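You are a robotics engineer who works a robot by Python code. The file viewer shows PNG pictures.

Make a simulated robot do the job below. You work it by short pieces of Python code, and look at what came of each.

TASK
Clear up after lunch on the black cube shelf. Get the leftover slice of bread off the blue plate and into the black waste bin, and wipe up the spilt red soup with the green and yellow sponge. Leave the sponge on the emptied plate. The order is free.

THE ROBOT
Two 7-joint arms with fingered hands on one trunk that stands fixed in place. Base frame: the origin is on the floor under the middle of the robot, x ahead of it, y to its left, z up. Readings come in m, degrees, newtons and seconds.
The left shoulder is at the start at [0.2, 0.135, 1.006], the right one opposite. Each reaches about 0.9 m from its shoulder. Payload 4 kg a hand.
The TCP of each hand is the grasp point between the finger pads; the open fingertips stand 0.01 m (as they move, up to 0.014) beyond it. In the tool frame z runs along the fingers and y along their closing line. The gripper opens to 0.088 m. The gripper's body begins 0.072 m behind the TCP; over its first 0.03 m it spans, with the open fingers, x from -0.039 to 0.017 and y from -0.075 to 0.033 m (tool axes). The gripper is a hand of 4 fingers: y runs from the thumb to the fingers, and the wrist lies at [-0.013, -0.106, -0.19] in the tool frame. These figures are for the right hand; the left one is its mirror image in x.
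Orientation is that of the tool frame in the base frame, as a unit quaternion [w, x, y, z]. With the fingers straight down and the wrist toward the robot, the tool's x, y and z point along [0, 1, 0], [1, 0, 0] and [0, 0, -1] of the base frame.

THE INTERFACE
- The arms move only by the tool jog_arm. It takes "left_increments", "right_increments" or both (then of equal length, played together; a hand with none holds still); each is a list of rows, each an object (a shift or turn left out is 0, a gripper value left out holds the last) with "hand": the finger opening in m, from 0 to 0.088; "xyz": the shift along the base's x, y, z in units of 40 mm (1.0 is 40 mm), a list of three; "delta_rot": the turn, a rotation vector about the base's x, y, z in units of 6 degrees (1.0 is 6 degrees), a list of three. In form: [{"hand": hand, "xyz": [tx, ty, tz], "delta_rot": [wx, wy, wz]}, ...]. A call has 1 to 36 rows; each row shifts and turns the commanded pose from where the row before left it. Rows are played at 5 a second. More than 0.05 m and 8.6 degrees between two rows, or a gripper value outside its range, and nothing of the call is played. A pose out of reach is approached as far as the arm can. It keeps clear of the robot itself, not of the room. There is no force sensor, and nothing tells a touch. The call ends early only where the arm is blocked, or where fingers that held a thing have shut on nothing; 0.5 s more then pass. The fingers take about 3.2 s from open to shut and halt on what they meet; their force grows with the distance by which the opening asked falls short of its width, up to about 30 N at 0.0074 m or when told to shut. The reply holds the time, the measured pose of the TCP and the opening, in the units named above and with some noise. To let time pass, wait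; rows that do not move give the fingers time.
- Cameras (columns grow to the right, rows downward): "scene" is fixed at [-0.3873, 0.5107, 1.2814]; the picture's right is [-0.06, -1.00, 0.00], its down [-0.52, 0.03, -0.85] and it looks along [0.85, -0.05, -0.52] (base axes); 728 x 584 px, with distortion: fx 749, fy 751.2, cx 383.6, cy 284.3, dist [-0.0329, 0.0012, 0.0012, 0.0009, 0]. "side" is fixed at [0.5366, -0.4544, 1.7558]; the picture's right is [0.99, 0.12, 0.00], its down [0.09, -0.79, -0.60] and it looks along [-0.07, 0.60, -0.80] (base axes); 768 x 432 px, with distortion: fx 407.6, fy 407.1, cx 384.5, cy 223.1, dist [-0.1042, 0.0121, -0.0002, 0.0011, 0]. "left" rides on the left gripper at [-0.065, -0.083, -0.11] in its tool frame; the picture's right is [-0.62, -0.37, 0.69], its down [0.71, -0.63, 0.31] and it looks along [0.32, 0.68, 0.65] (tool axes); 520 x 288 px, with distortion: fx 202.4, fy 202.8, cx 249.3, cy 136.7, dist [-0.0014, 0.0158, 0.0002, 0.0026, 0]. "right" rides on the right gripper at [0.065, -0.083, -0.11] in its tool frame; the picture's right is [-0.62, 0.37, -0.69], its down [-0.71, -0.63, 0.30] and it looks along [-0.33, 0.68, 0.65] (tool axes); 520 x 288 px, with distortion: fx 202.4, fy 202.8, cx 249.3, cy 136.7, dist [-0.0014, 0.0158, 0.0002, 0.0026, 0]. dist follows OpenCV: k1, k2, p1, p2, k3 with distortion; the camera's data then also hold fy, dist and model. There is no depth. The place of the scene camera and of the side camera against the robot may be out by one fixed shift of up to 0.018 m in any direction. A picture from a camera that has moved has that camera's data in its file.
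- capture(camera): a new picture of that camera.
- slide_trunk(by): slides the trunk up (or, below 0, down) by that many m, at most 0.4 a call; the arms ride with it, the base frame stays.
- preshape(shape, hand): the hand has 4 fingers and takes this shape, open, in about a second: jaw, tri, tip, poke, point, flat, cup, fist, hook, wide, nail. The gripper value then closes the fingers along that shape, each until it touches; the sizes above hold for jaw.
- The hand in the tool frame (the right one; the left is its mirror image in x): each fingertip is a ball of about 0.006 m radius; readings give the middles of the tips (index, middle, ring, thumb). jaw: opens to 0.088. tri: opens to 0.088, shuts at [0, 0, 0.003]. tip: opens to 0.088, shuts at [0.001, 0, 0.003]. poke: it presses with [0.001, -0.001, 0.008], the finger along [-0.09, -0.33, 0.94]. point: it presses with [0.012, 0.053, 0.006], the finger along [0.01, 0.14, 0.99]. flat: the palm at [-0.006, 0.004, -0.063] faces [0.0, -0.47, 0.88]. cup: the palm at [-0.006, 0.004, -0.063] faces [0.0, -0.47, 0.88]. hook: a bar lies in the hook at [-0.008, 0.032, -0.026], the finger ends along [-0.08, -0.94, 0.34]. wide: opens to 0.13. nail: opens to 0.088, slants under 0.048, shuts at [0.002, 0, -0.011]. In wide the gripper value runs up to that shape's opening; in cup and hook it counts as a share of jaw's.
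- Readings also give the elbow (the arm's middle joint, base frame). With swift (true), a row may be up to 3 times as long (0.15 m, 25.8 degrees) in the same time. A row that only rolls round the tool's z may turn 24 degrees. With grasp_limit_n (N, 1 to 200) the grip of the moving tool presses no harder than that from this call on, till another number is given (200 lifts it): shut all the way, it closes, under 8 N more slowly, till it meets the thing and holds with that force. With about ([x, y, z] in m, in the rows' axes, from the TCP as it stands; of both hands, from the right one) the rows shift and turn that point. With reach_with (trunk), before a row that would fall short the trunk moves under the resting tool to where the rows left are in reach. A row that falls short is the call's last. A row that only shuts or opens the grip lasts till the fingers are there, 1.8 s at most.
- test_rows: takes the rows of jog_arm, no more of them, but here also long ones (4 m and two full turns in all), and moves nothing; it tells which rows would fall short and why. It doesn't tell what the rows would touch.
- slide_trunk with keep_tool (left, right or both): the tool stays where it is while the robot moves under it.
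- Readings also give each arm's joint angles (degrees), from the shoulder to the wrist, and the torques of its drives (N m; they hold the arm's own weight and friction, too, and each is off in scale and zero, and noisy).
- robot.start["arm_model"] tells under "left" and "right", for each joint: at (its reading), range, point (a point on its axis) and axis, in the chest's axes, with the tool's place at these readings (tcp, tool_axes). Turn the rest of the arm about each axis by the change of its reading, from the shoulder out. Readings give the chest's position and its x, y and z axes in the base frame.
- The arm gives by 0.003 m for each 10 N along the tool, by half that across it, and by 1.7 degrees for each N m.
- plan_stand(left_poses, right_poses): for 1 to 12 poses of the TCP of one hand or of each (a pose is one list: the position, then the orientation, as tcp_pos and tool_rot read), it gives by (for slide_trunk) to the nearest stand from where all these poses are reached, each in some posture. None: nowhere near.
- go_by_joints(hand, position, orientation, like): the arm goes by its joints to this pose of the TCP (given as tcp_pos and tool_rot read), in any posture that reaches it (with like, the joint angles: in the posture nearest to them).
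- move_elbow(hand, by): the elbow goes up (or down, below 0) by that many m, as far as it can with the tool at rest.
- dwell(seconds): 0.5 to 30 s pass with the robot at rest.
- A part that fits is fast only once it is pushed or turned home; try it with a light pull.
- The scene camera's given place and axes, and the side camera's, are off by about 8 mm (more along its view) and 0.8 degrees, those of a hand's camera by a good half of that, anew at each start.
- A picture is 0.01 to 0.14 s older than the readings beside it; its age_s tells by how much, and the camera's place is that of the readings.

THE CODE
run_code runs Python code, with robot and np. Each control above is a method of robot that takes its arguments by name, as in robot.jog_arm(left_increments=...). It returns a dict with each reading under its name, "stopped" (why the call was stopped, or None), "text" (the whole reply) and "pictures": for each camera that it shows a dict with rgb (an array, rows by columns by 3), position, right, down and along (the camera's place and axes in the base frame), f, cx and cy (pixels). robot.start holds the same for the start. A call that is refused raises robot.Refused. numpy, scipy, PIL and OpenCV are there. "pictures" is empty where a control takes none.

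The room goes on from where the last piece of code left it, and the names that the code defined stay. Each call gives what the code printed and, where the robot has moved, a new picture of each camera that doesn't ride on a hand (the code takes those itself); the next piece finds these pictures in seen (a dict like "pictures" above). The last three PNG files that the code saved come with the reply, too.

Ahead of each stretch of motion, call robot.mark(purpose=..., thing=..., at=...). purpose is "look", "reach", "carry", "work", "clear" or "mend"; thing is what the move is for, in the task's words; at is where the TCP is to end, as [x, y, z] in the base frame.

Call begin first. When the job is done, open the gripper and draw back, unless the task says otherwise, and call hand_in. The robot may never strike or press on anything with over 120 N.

Request:
begin()

```text
The code runs in /workdir/runs/start0.
t: 0.0
left_tcp_pos: [0.2089, 0.5341, 1.0088]
left_tool_rot: [-0.001, 0.707, 0.707, 0.0]
left_width: 0.0877
left_shape: jaw
left_fingertips: [[-0.0043, 0.049, 0.002], [0.0081, 0.0506, 0.0035], [0.0225, 0.0505, 0.0005], [0.0002, -0.0506, 0.0013]]
left_joint angles: [90.9, 16.3, -15.0, 107.2, 41.5, 73.9, -123.8]
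left_joint torques: [0.29, -11.16, -1.33, -5.68, 0.33, 0.29, -0.07]
left_elbow: [0.1915, 0.2742, 1.3414]
right_tcp_pos: [0.6003, 0.052, 0.9796]
right_tool_rot: [-0.001, 0.707, 0.707, 0.0]
right_width: 0.0877
right_shape: jaw
right_fingertips: [[0.0051, 0.0484, 0.002], [-0.0091, 0.0504, 0.0026], [-0.0232, 0.0502, -0.0008], [0.0, -0.0505, 0.0008]]
right_joint angles: [-31.5, 7.0, -0.9, 125.7, -52.3, 22.7, 75.4]
right_joint torques: [-0.23, -9.85, 0.38, -4.37, -0.2, -0.1, 0.04]
right_elbow: [0.2699, -0.0924, 1.3593]
trunk travel left (down, up): [-0.461, 0.309]
chest position: [0.2006, 0.0008, 1.0064]
chest axes: [[1.0, 0.0004, -0.001], [-0.0004, 1.0, -0.0004], [0.001, 0.0004, 1.0]]
at 0 s; pictures: scene, side
```

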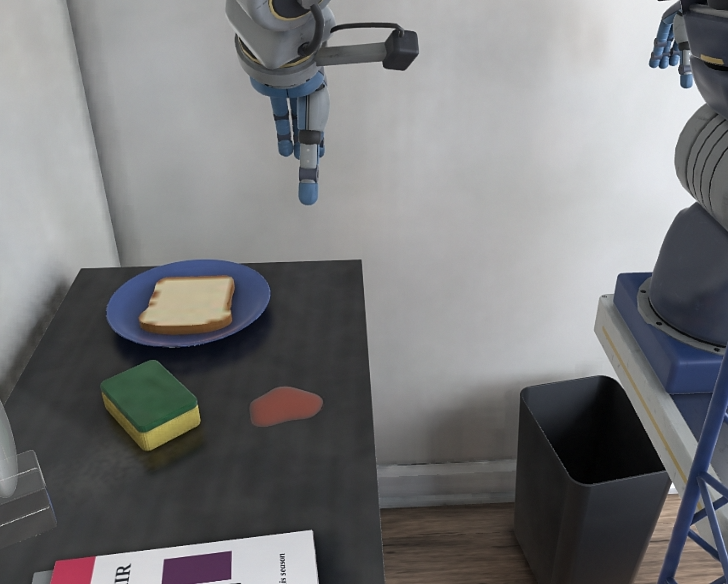

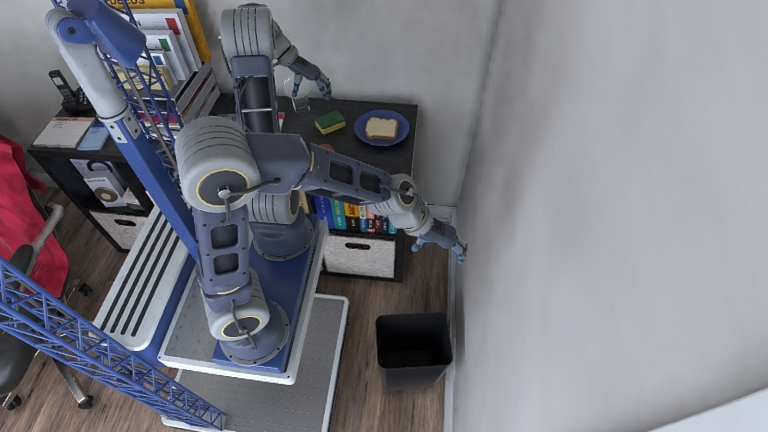

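```python
import cv2, json
from PIL import Image
S=robot.start
print(S.keys())
print(S['arm_model'])
pics={}
for c in ['scene','side','left','right']:
    r=robot.capture(camera=c)
    p=r['pictures'][c]
    pics[c]=p
    print(c,{k:v for k,v in p.items() if k!='rgb'})
def save(rgb,name,box=None,scale=1):
    im=Image.fromarray(np.asarray(rgb).astype(np.uint8))
    if box: im=im.crop(box)
    im=im.resize((int(im.width*scale),int(im.height*scale)),Image.BICUBIC)
    im.save(name)
save(pics['left']['rgb'],'l.png',scale=2)
save(pics['right']['rgb'],'r.png',scale=2)
save(pics['side']['rgb'],'s.png',scale=2)
```

```text
dict_keys(['stopped', 'text', 't', 'left_tcp_pos', 'left_tool_rot', 'left_width', 'left_shape', 'left_fingertips', 'left_joint angles', 'left_joint torques', 'left_elbow', 'right_tcp_pos', 'right_tool_rot', 'right_width', 'right_shape', 'right_fingertips', 'right_joint angles', 'right_joint torques', 'right_elbow', 'trunk travel left (down, up)', 'chest position', 'chest axes', 'pictures', 'arm_model'])
{'left': {'at': [90.89, 16.34, -14.97, 107.2, 41.54, 73.85, -123.77], 'range': [[-124.0, 124.0], [-84.0, 118.0], [-147.0, 147.0], [2.0, 147.0], [-164.0, 164.0], [-115.0, 115.0], [-172.0, 172.0]], 'point': [[-0.0008, 0.1346, -0.1495], [-0.001, 0.1345, 0.0005], [-0.0015, 0.1649, 0.1043], [-0.013, 0.2699, 0.3364], [-0.0426, 0.3717, 0.3118], [-0.0988, 0.5452, 0.1937], [-0.0566, 0.5453, 0.1378]], 'axis': [[-0.001, -0.0004, 1.0], [-0.9999, -0.0155, -0.001], [0.0053, -0.2809, -0.9597], [-0.9622, -0.2628, 0.0716], [0.2586, -0.7987, 0.5433], [-0.6634, -0.5557, -0.5011], [-0.6025, -0.0003, 0.7981]], 'slides': [False, False, False, False, False, False, False], 'tcp': [0.0073, 0.5327, 0.004], 'tool_axes': [[0.0, 1.0, 0.0004], [1.0, 0.0, 0.0009], [0.0009, 0.0004, -1.0]]},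 'right': {'at': [-31.54, 6.99, -0.86, 125.72, -52.29, 22.71, 75.42], 'range': [[-124.0, 124.0], [-84.0, 118.0], [-147.0, 147.0], [2.0, 147.0], [-164.0, 164.0], [-115.0, 115.0], [-172.0, 172.0]], 'point': [[-0.0008, -0.1354, -0.1496], [-0.001, -0.1355, 0.0004], [0.0101, -0.1286, 0.1077], [0.0677, -0.0939, 0.3537], [0.154, -0.0428, 0.3116], [0.2916, 0.0386, 0.1644], [0.3337, 0.0386, 0.1085]], 'axis': [[0.001, 0.0004, -1.0], [-0.5231, 0.8523, -0.0001], [0.1028, 0.0632, 0.9927], [-0.5104, 0.8599, -0.0019], [0.6331, 0.3743, -0.6775], [-0.7726, 0.2515, -0.583], [0.6025, 0.0006, -0.7981]], 'slides': [False, False, False, False, False, False, False], 'tcp': [0.3976, 0.0513, -0.0253], 'tool_axes': [[-0.0005, 1.0, 0.0004], [1.0, 0.0005, 0.0009], [0.0009, 0.0004, -1.0]]}}
scene {'position': array([-0.3873,  0.5107,  1.2814]), 'right': array([-0.0605, -0.9982,  0.    ]), 'down': array([-0.5239,  0.0317, -0.8512]), 'along': array([ 0.8496, -0.0515, -0.5249]), 'f': 749.0, 'cx': 383.6, 'cy': 284.3, 'fy': 751.2, 'dist': array([-0.0329,  0.0012,  0.0012,  0.0009,  0.    ]), 'model': 'radial', 'age_s': 0.131}
side {'position': array([ 0.5366, -0.4544,  1.7558]), 'right': array([0.9932, 0.1162, 0.    ]), 'down': array([ 0.093 , -0.7947, -0.5998]), 'along': array([-0.0697,  0.5958, -0.8001]), 'f': 407.6, 'cx': 384.5, 'cy': 223.1, 'fy': 407.1, 'dist': array([-0.1042,  0.0121, -0.0002,  0.0011,  0.    ]), 'model': 'radial', 'age_s': 0.124}
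left {'position': array([0.1268, 0.4672, 1.118 ]), 'right': array([-0.368 , -0.6207, -0.6924]), 'down': array([-0.6311,  0.7136, -0.3042]), 'along': array([ 0.6828,  0.325 , -0.6543]), 'f': 202.4, 'cx': 249.3, 'cy': 136.7, 'fy': 202.8, 'dist': array([-0.0014,  0.0158,  0.0002,  0.0026,  0.    ]), 'model': 'radial', 'age_s': 0.118}
right {'position': array([0.5167, 0.1167, 1.0894]), 'right': array([ 0.3705, -0.6193,  0.6923]), 'down': array([-0.6295, -0.7155, -0.3031]), 'along': array([ 0.683 , -0.3236, -0.6549]), 'f': 202.4, 'cx': 249.3, 'cy': 136.7, 'fy': 202.8, 'dist': array([-0.0014,  0.0158,  0.0002,  0.0026,  0.    ]), 'model': 'radial', 'age_s': 0.107}
at 0 s; pictures: l.png, r.png, s.png
```

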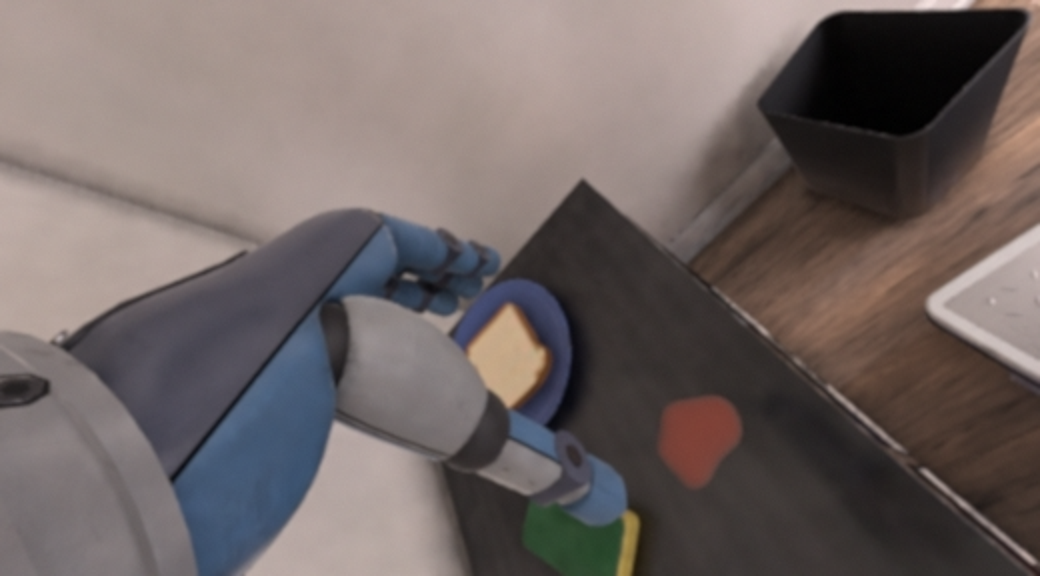

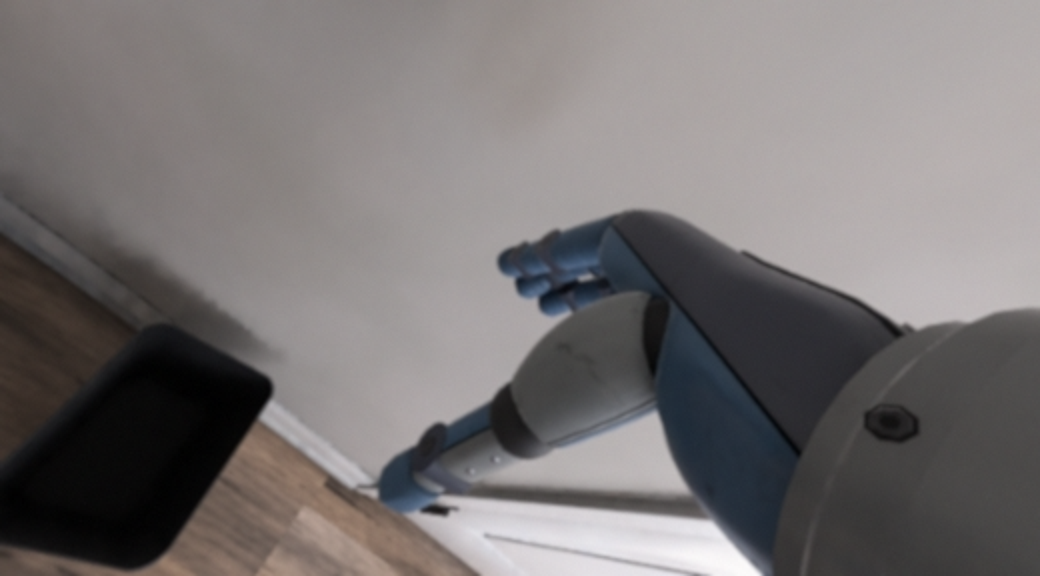

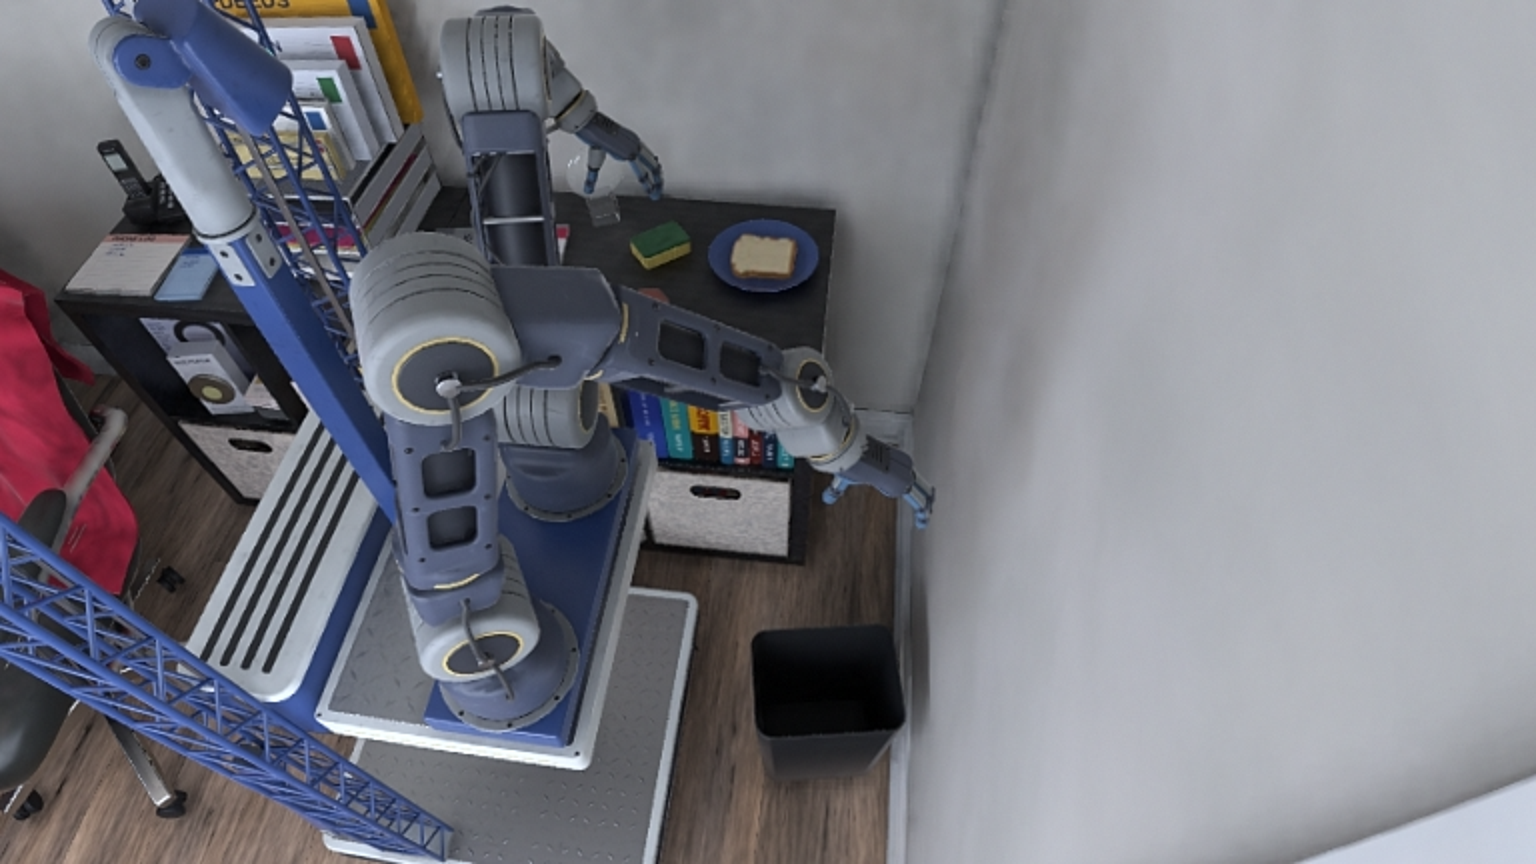

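```python
from scipy.spatial.transform import Rotation as Rot
from PIL import ImageDraw
def KD(p):
    return np.array([[p['f'],0,p['cx']],[0,p.get('fy',p['f']),p['cy']],[0,0,1.]]),np.array(p['dist'],float)
def Rc(p):
    R=np.array([p['right'],p['down'],p['along']],float)
    u,s,vt=np.linalg.svd(R); return u@vt
def ray(p,uv):
    K,D=KD(p)
    n=cv2.undistortPoints(np.array([[uv]],float),K,D)[0,0]
    d=Rc(p).T@np.array([n[0],n[1],1.]); return np.array(p['position'],float),d/np.linalg.norm(d)
def proj(p,X):
    K,D=KD(p); X=np.atleast_2d(np.array(X,float))
    Y=(X-p['position'])@Rc(p).T
    return cv2.projectPoints(Y,np.zeros(3),np.zeros(3),K,D)[0][:,0]
def onz(p,uv,z):
    o,d=ray(p,uv); return o+d*(z-o[2])/d[2]
def tri(obs):
    A=np.zeros((3,3));b=np.zeros(3)
    rs=[ray(p,uv) for p,uv in obs]
    for o,d in rs:
        M=np.eye(3)-np.outer(d,d);A+=M;b+=M@o
    X=np.linalg.solve(A,b)
    return X,[round(float(np.linalg.norm(np.cross(X-o,d))),4) for o,d in rs]
def zoom(p,box,scale,name,pts=None,step=20,gain=1.0):
    rgb=np.asarray(p['rgb']).astype(float)
    if gain!=1: rgb=255*(rgb/255)**(1/gain)
    im=Image.fromarray(rgb.clip(0,255).astype(np.uint8)).crop(box)
    im=im.resize((int(im.width*scale),int(im.height*scale)),Image.BICUBIC)
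    d=ImageDraw.Draw(im)
    for u in range((box[0]//step+1)*step,box[2],step):
        x=(u-box[0]+.5)*scale; d.line([x,0,x,8],fill=(255,255,0)); d.text((x+2,8),str(u),fill=(255,255,0))
        for v in range((box[1]//step+1)*step,box[3],step):
            y=(v-box[1]+.5)*scale; d.line([x-2,y,x+2,y],fill=(0,255,255)); d.line([x,y-2,x,y+2],fill=(0,255,255))
    for v in range((box[1]//step+1)*step,box[3],step):
        y=(v-box[1]+.5)*scale; d.line([0,y,8,y],fill=(255,255,0)); d.text((10,y-5),str(v),fill=(255,255,0))
    if pts is not None:
        for u,v in pts:
            x=(u-box[0]+.5)*scale;y=(v-box[1]+.5)*scale
            d.ellipse([x-2,y-2,x+2,y+2],outline=(255,0,255))
    im.save(name)
def avgpic(c,n=8):
    ps=[robot.capture(camera=c)['pictures'][c] for i in range(n)]
    p=dict(ps[-1]); p['rgb']=np.mean([q['rgb'].astype(float) for q in ps],0).round().astype(np.uint8)
    for k in ['position','right','down','along']:
        p[k]=np.mean([q[k] for q in ps],0)
    return p
P0={c:avgpic(c,6) for c in ['scene','side','left','right']}
zoom(P0['scene'],(70,240,390,470),4,'a.png')
zoom(P0['side'],(270,70,430,180),8,'b.png',step=10)
zoom(P0['left'],(200,70,420,288),5,'c.png')
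```

```text
at 0 s; pictures: a.png, b.png, c.png
```

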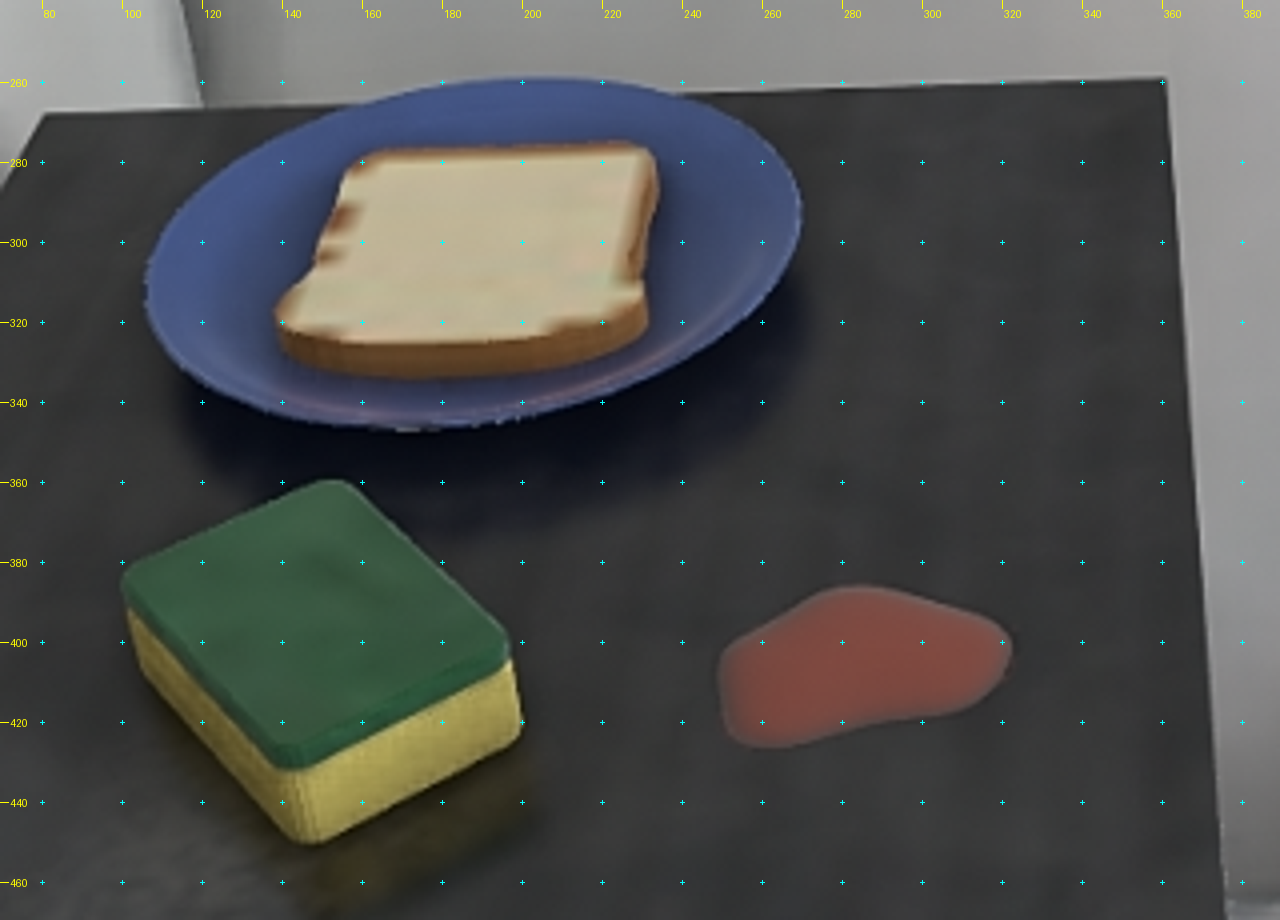

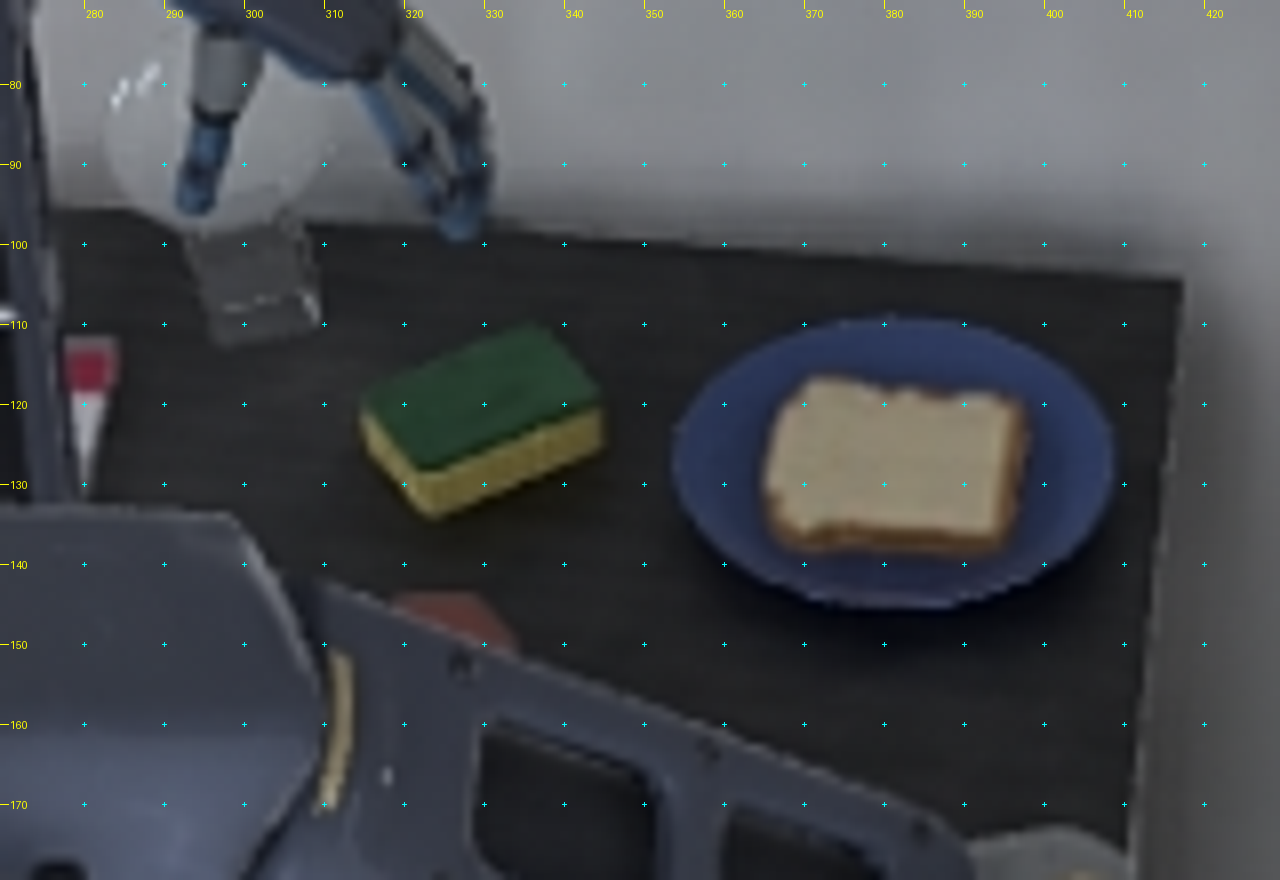

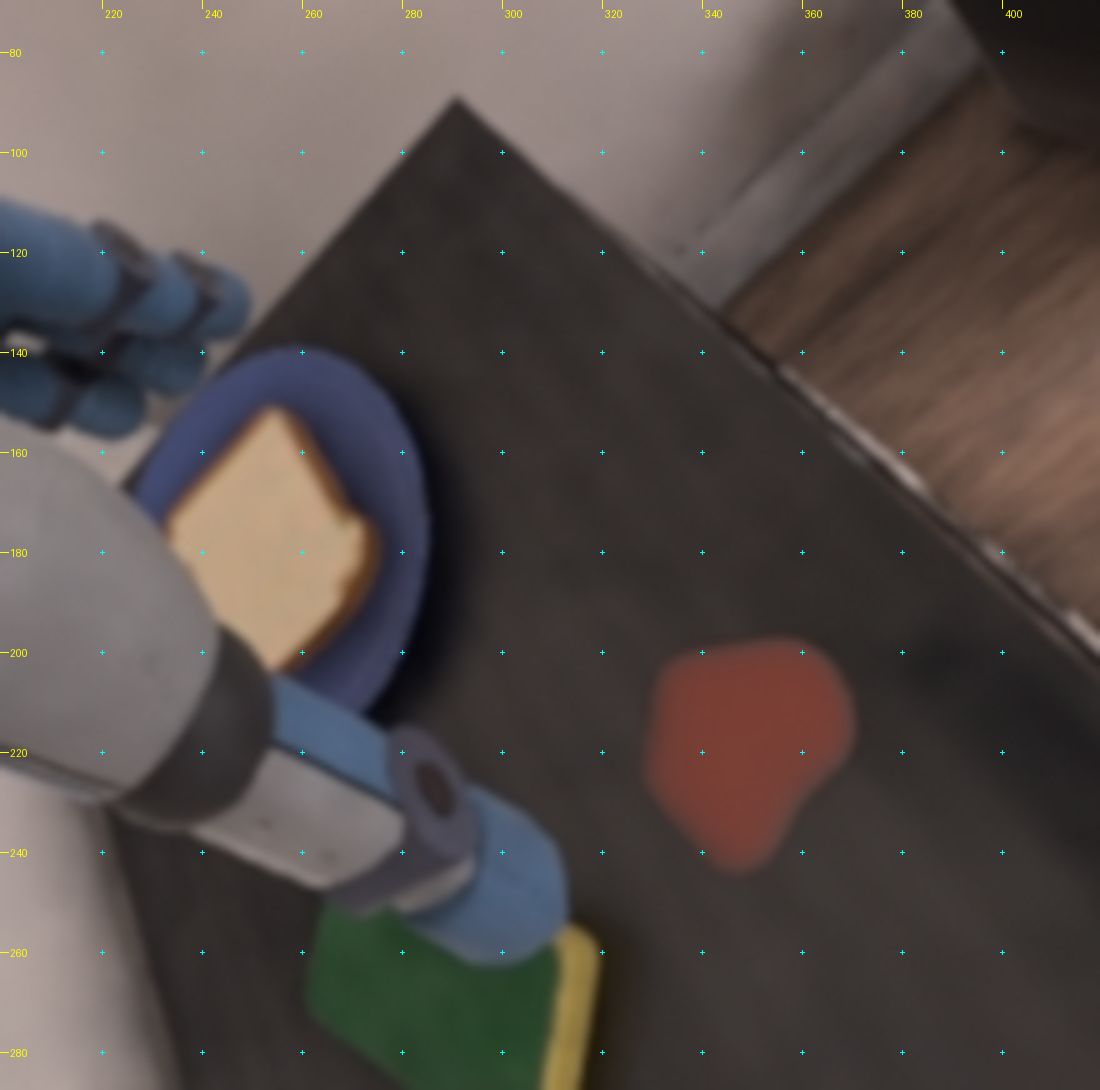

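```python
sc,sd,lc,rc=[P0[c] for c in ['scene','side','left','right']]
print('shelf far wall corner',tri([(sc,(80.5,268)),(sd,(417.3,104.7))]))
print('shelf far front corner',tri([(sc,(361,259)),(lc,(291,89))]))
print('bread far right',tri([(sc,(231,277)),(sd,(394.5,136)),(lc,(254,151))]))
print('bread far right',tri([(sc,(231,277)),(sd,(394.5,136))]))
print('bread far right',tri([(sc,(231,277)),(lc,(254,151))]))
print('bread far left',tri([(sc,(158,278)),(sd,(397,119)),(lc,(231,176))]))
print('bread near left',tri([(sc,(139,320)),(sd,(370,116.8))]))
print('bread near right',tri([(sc,(229,316)),(sd,(367.5,136)),(lc,(272,175))]))
for a,b in [((153,357),(335.8,109.5)),((98,384),(314,119.5)),((143,427),(322.5,127.5)),((198,399),(345.3,118.2)),((147,452),(323.3,135))]:
    print('sponge',tri([(sc,a),(sd,b)]))
def pose(r,h):
    q=r[h+'_tool_rot']; return np.array(r[h+'_tcp_pos']),Rot.from_quat([q[1],q[2],q[3],q[0]]).as_matrix()
def tips(r,h):
    p,R=pose(r,h); return p+np.array(r[h+'_fingertips'])@R.T
tl,tr=tips(S,'left'),tips(S,'right')
T=np.vstack([tl,tr])
for c in P0: print(c,proj(P0[c],T).round(1).tolist())
zoom(sc,(220,0,728,220),3,'a.png',pts=proj(sc,T))
zoom(sd,(270,60,490,400),3.5,'b.png',pts=proj(sd,T),gain=1.5)
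zoom(lc,(180,0,520,288),4,'c.png',pts=proj(lc,tl),gain=1.5)
```

```text
shelf far wall corner (array([0.51049446, 0.87026631, 0.76905032]), [0.0007, 0.0007])
shelf far front corner (array([0.46681475, 0.48459849, 0.79279262]), [0.0041, 0.0041])
bread far right (array([0.44034162, 0.65207291, 0.78424567]), [0.0053, 0.0053, 0.0105])
bread far right (array([0.44241653, 0.65610815, 0.78711884]), [0.0, 0.0])
bread far right (array([0.43583375, 0.64926824, 0.7852341 ]), [0.0078, 0.0078])
bread far left (array([0.44060564, 0.74541222, 0.78545101]), [0.0051, 0.0055, 0.0106])
bread near left (array([0.34196731, 0.74944128, 0.79178769]), [0.0015, 0.0015])
bread near right (array([0.34786344, 0.64064822, 0.7880401 ]), [0.0073, 0.0023, 0.0093])
sponge (array([0.2214214 , 0.70838943, 0.83606327]), [0.0074, 0.0074])
sponge (array([0.15077252, 0.71793683, 0.82457045]), [0.032, 0.032])
sponge (array([0.17239033, 0.70645135, 0.77144806]), [0.0103, 0.0103])
sponge (array([0.24398144, 0.68991846, 0.78585902]), [0.0319, 0.0319])
sponge (array([0.17222976, 0.7069965 , 0.73650075]), [0.0122, 0.0122])
scene [[320.8, 171.9], [307.4, 173.0], [291.7, 170.4], [313.8, 219.9], [656.7, 75.0], [665.7, 74.9], [675.8, 72.5], [688.5, 95.5]]
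side [[330.2, 103.3], [331.6, 101.2], [332.4, 97.5], [298.3, 100.2], [459.9, 254.3], [460.7, 259.8], [460.8, 264.4], [416.3, 251.7]]
left [[238.2, 132.0], [230.7, 141.1], [219.4, 151.0], [290.2, 245.1], [375.0, -312.9], [385.8, -336.2], [399.4, -373.2], [484.8, -475.5]]
right [[613.0, 232.3], [620.1, 240.6], [616.1, 247.5], [545.4, 168.7], [258.6, 129.4], [268.0, 139.4], [279.5, 149.1], [207.2, 239.9]]
at 0 s; pictures: a.png, b.png, c.png
```

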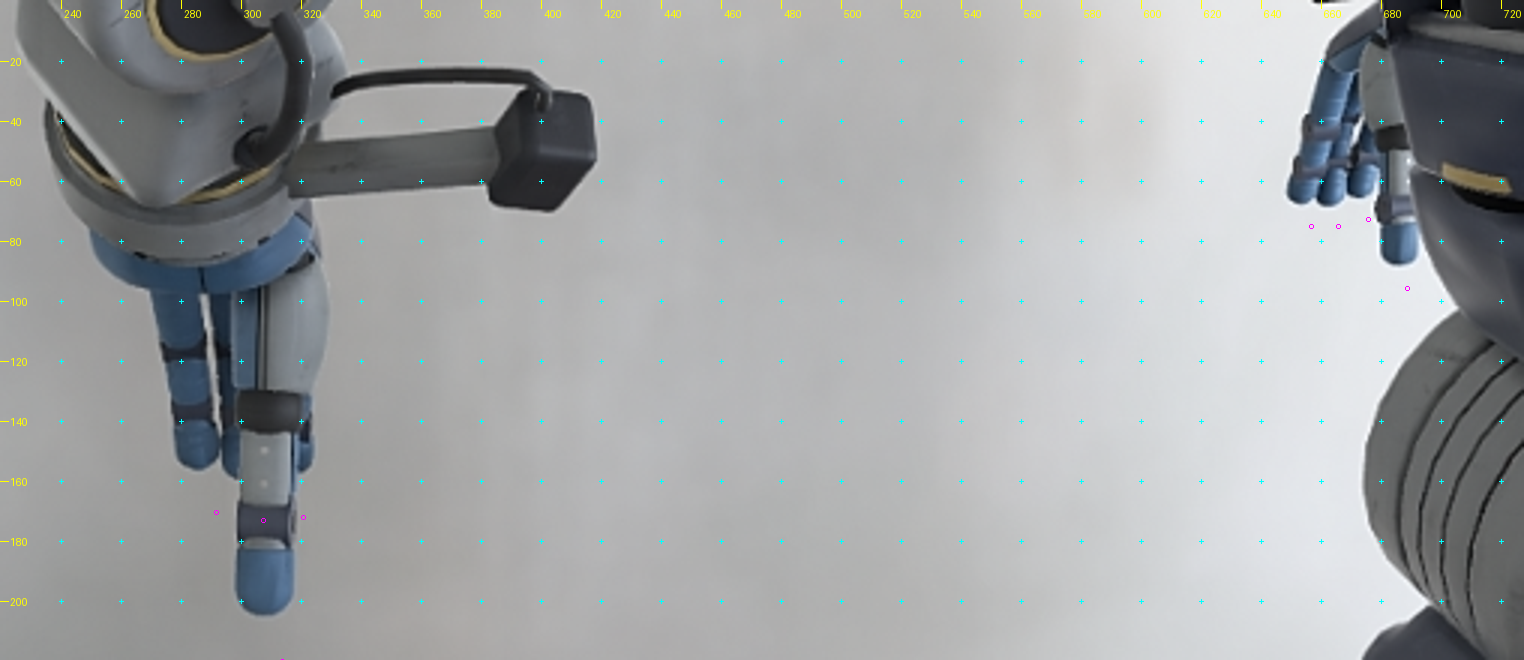

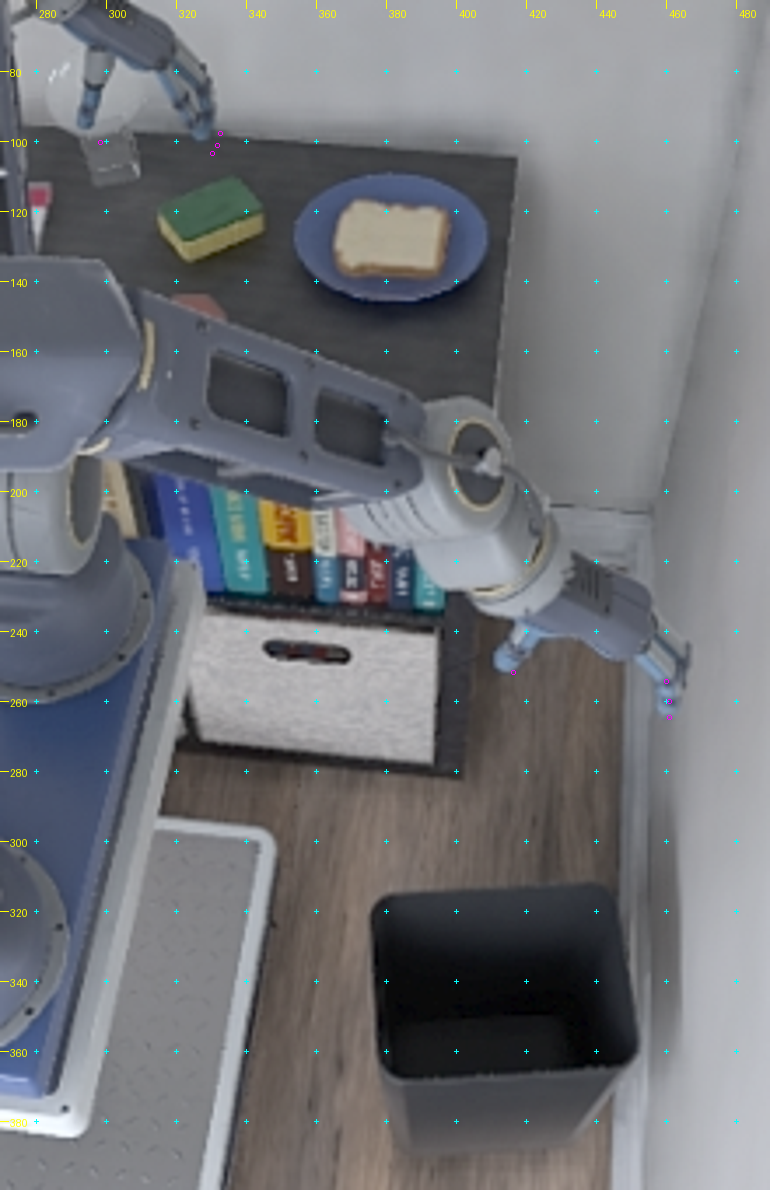

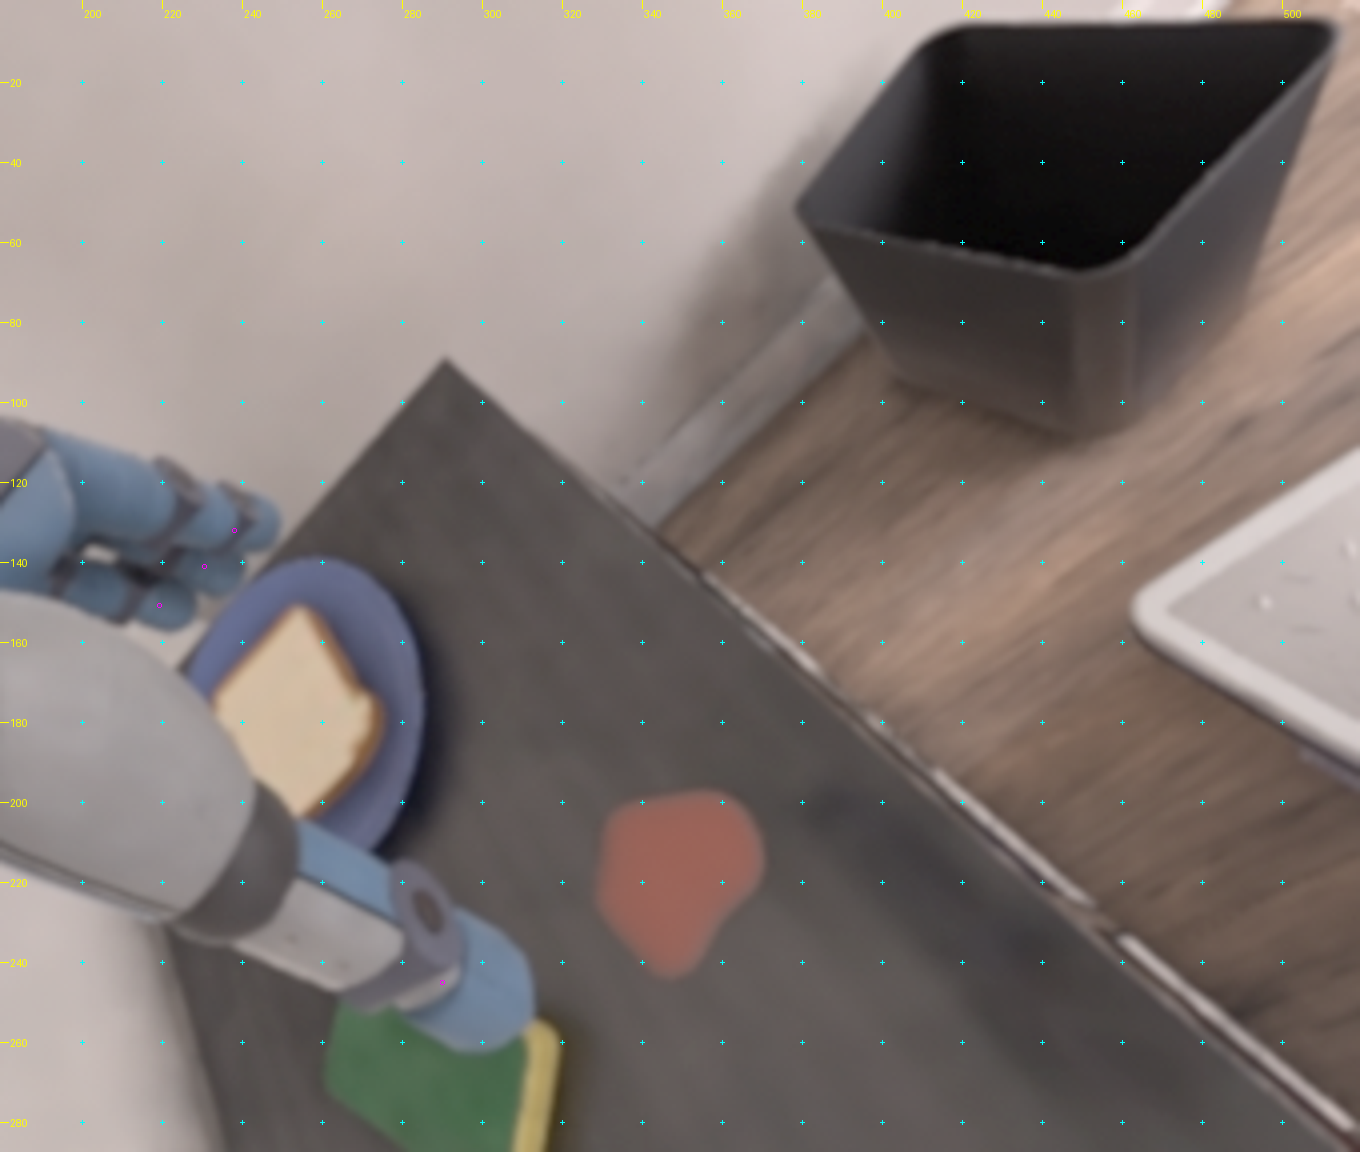

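```python
def multi(items,name):
    ims=[]
    for i,it in enumerate(items):
        zoom(*it[:3],'_t.png',**(it[3] if len(it)>3 else {})); ims.append(Image.open('_t.png').copy())
    W=sum(i.width for i in ims);H=max(i.height for i in ims)
    o=Image.new('RGB',(W,H));x=0
    for i in ims:o.paste(i,(x,0));x+=i.width
    import os; os.remove('_t.png')
    o.save(name)
multi([(sc,(265,125,335,215),8,dict(step=10)),(sc,(640,30,705,100),8,dict(step=10)),(sd,(400,225,475,275),8,dict(step=10))],'a.png')
multi([(sc,(490,350,700,584),3.5,dict(gain=1.8)),(rc,(0,100,300,288),3,dict(gain=1.8))],'b.png')
zoom(sc,(0,250,420,584),3,'c.png',gain=1.5)
```

```text
at 0 s; pictures: a.png, b.png, c.png
```

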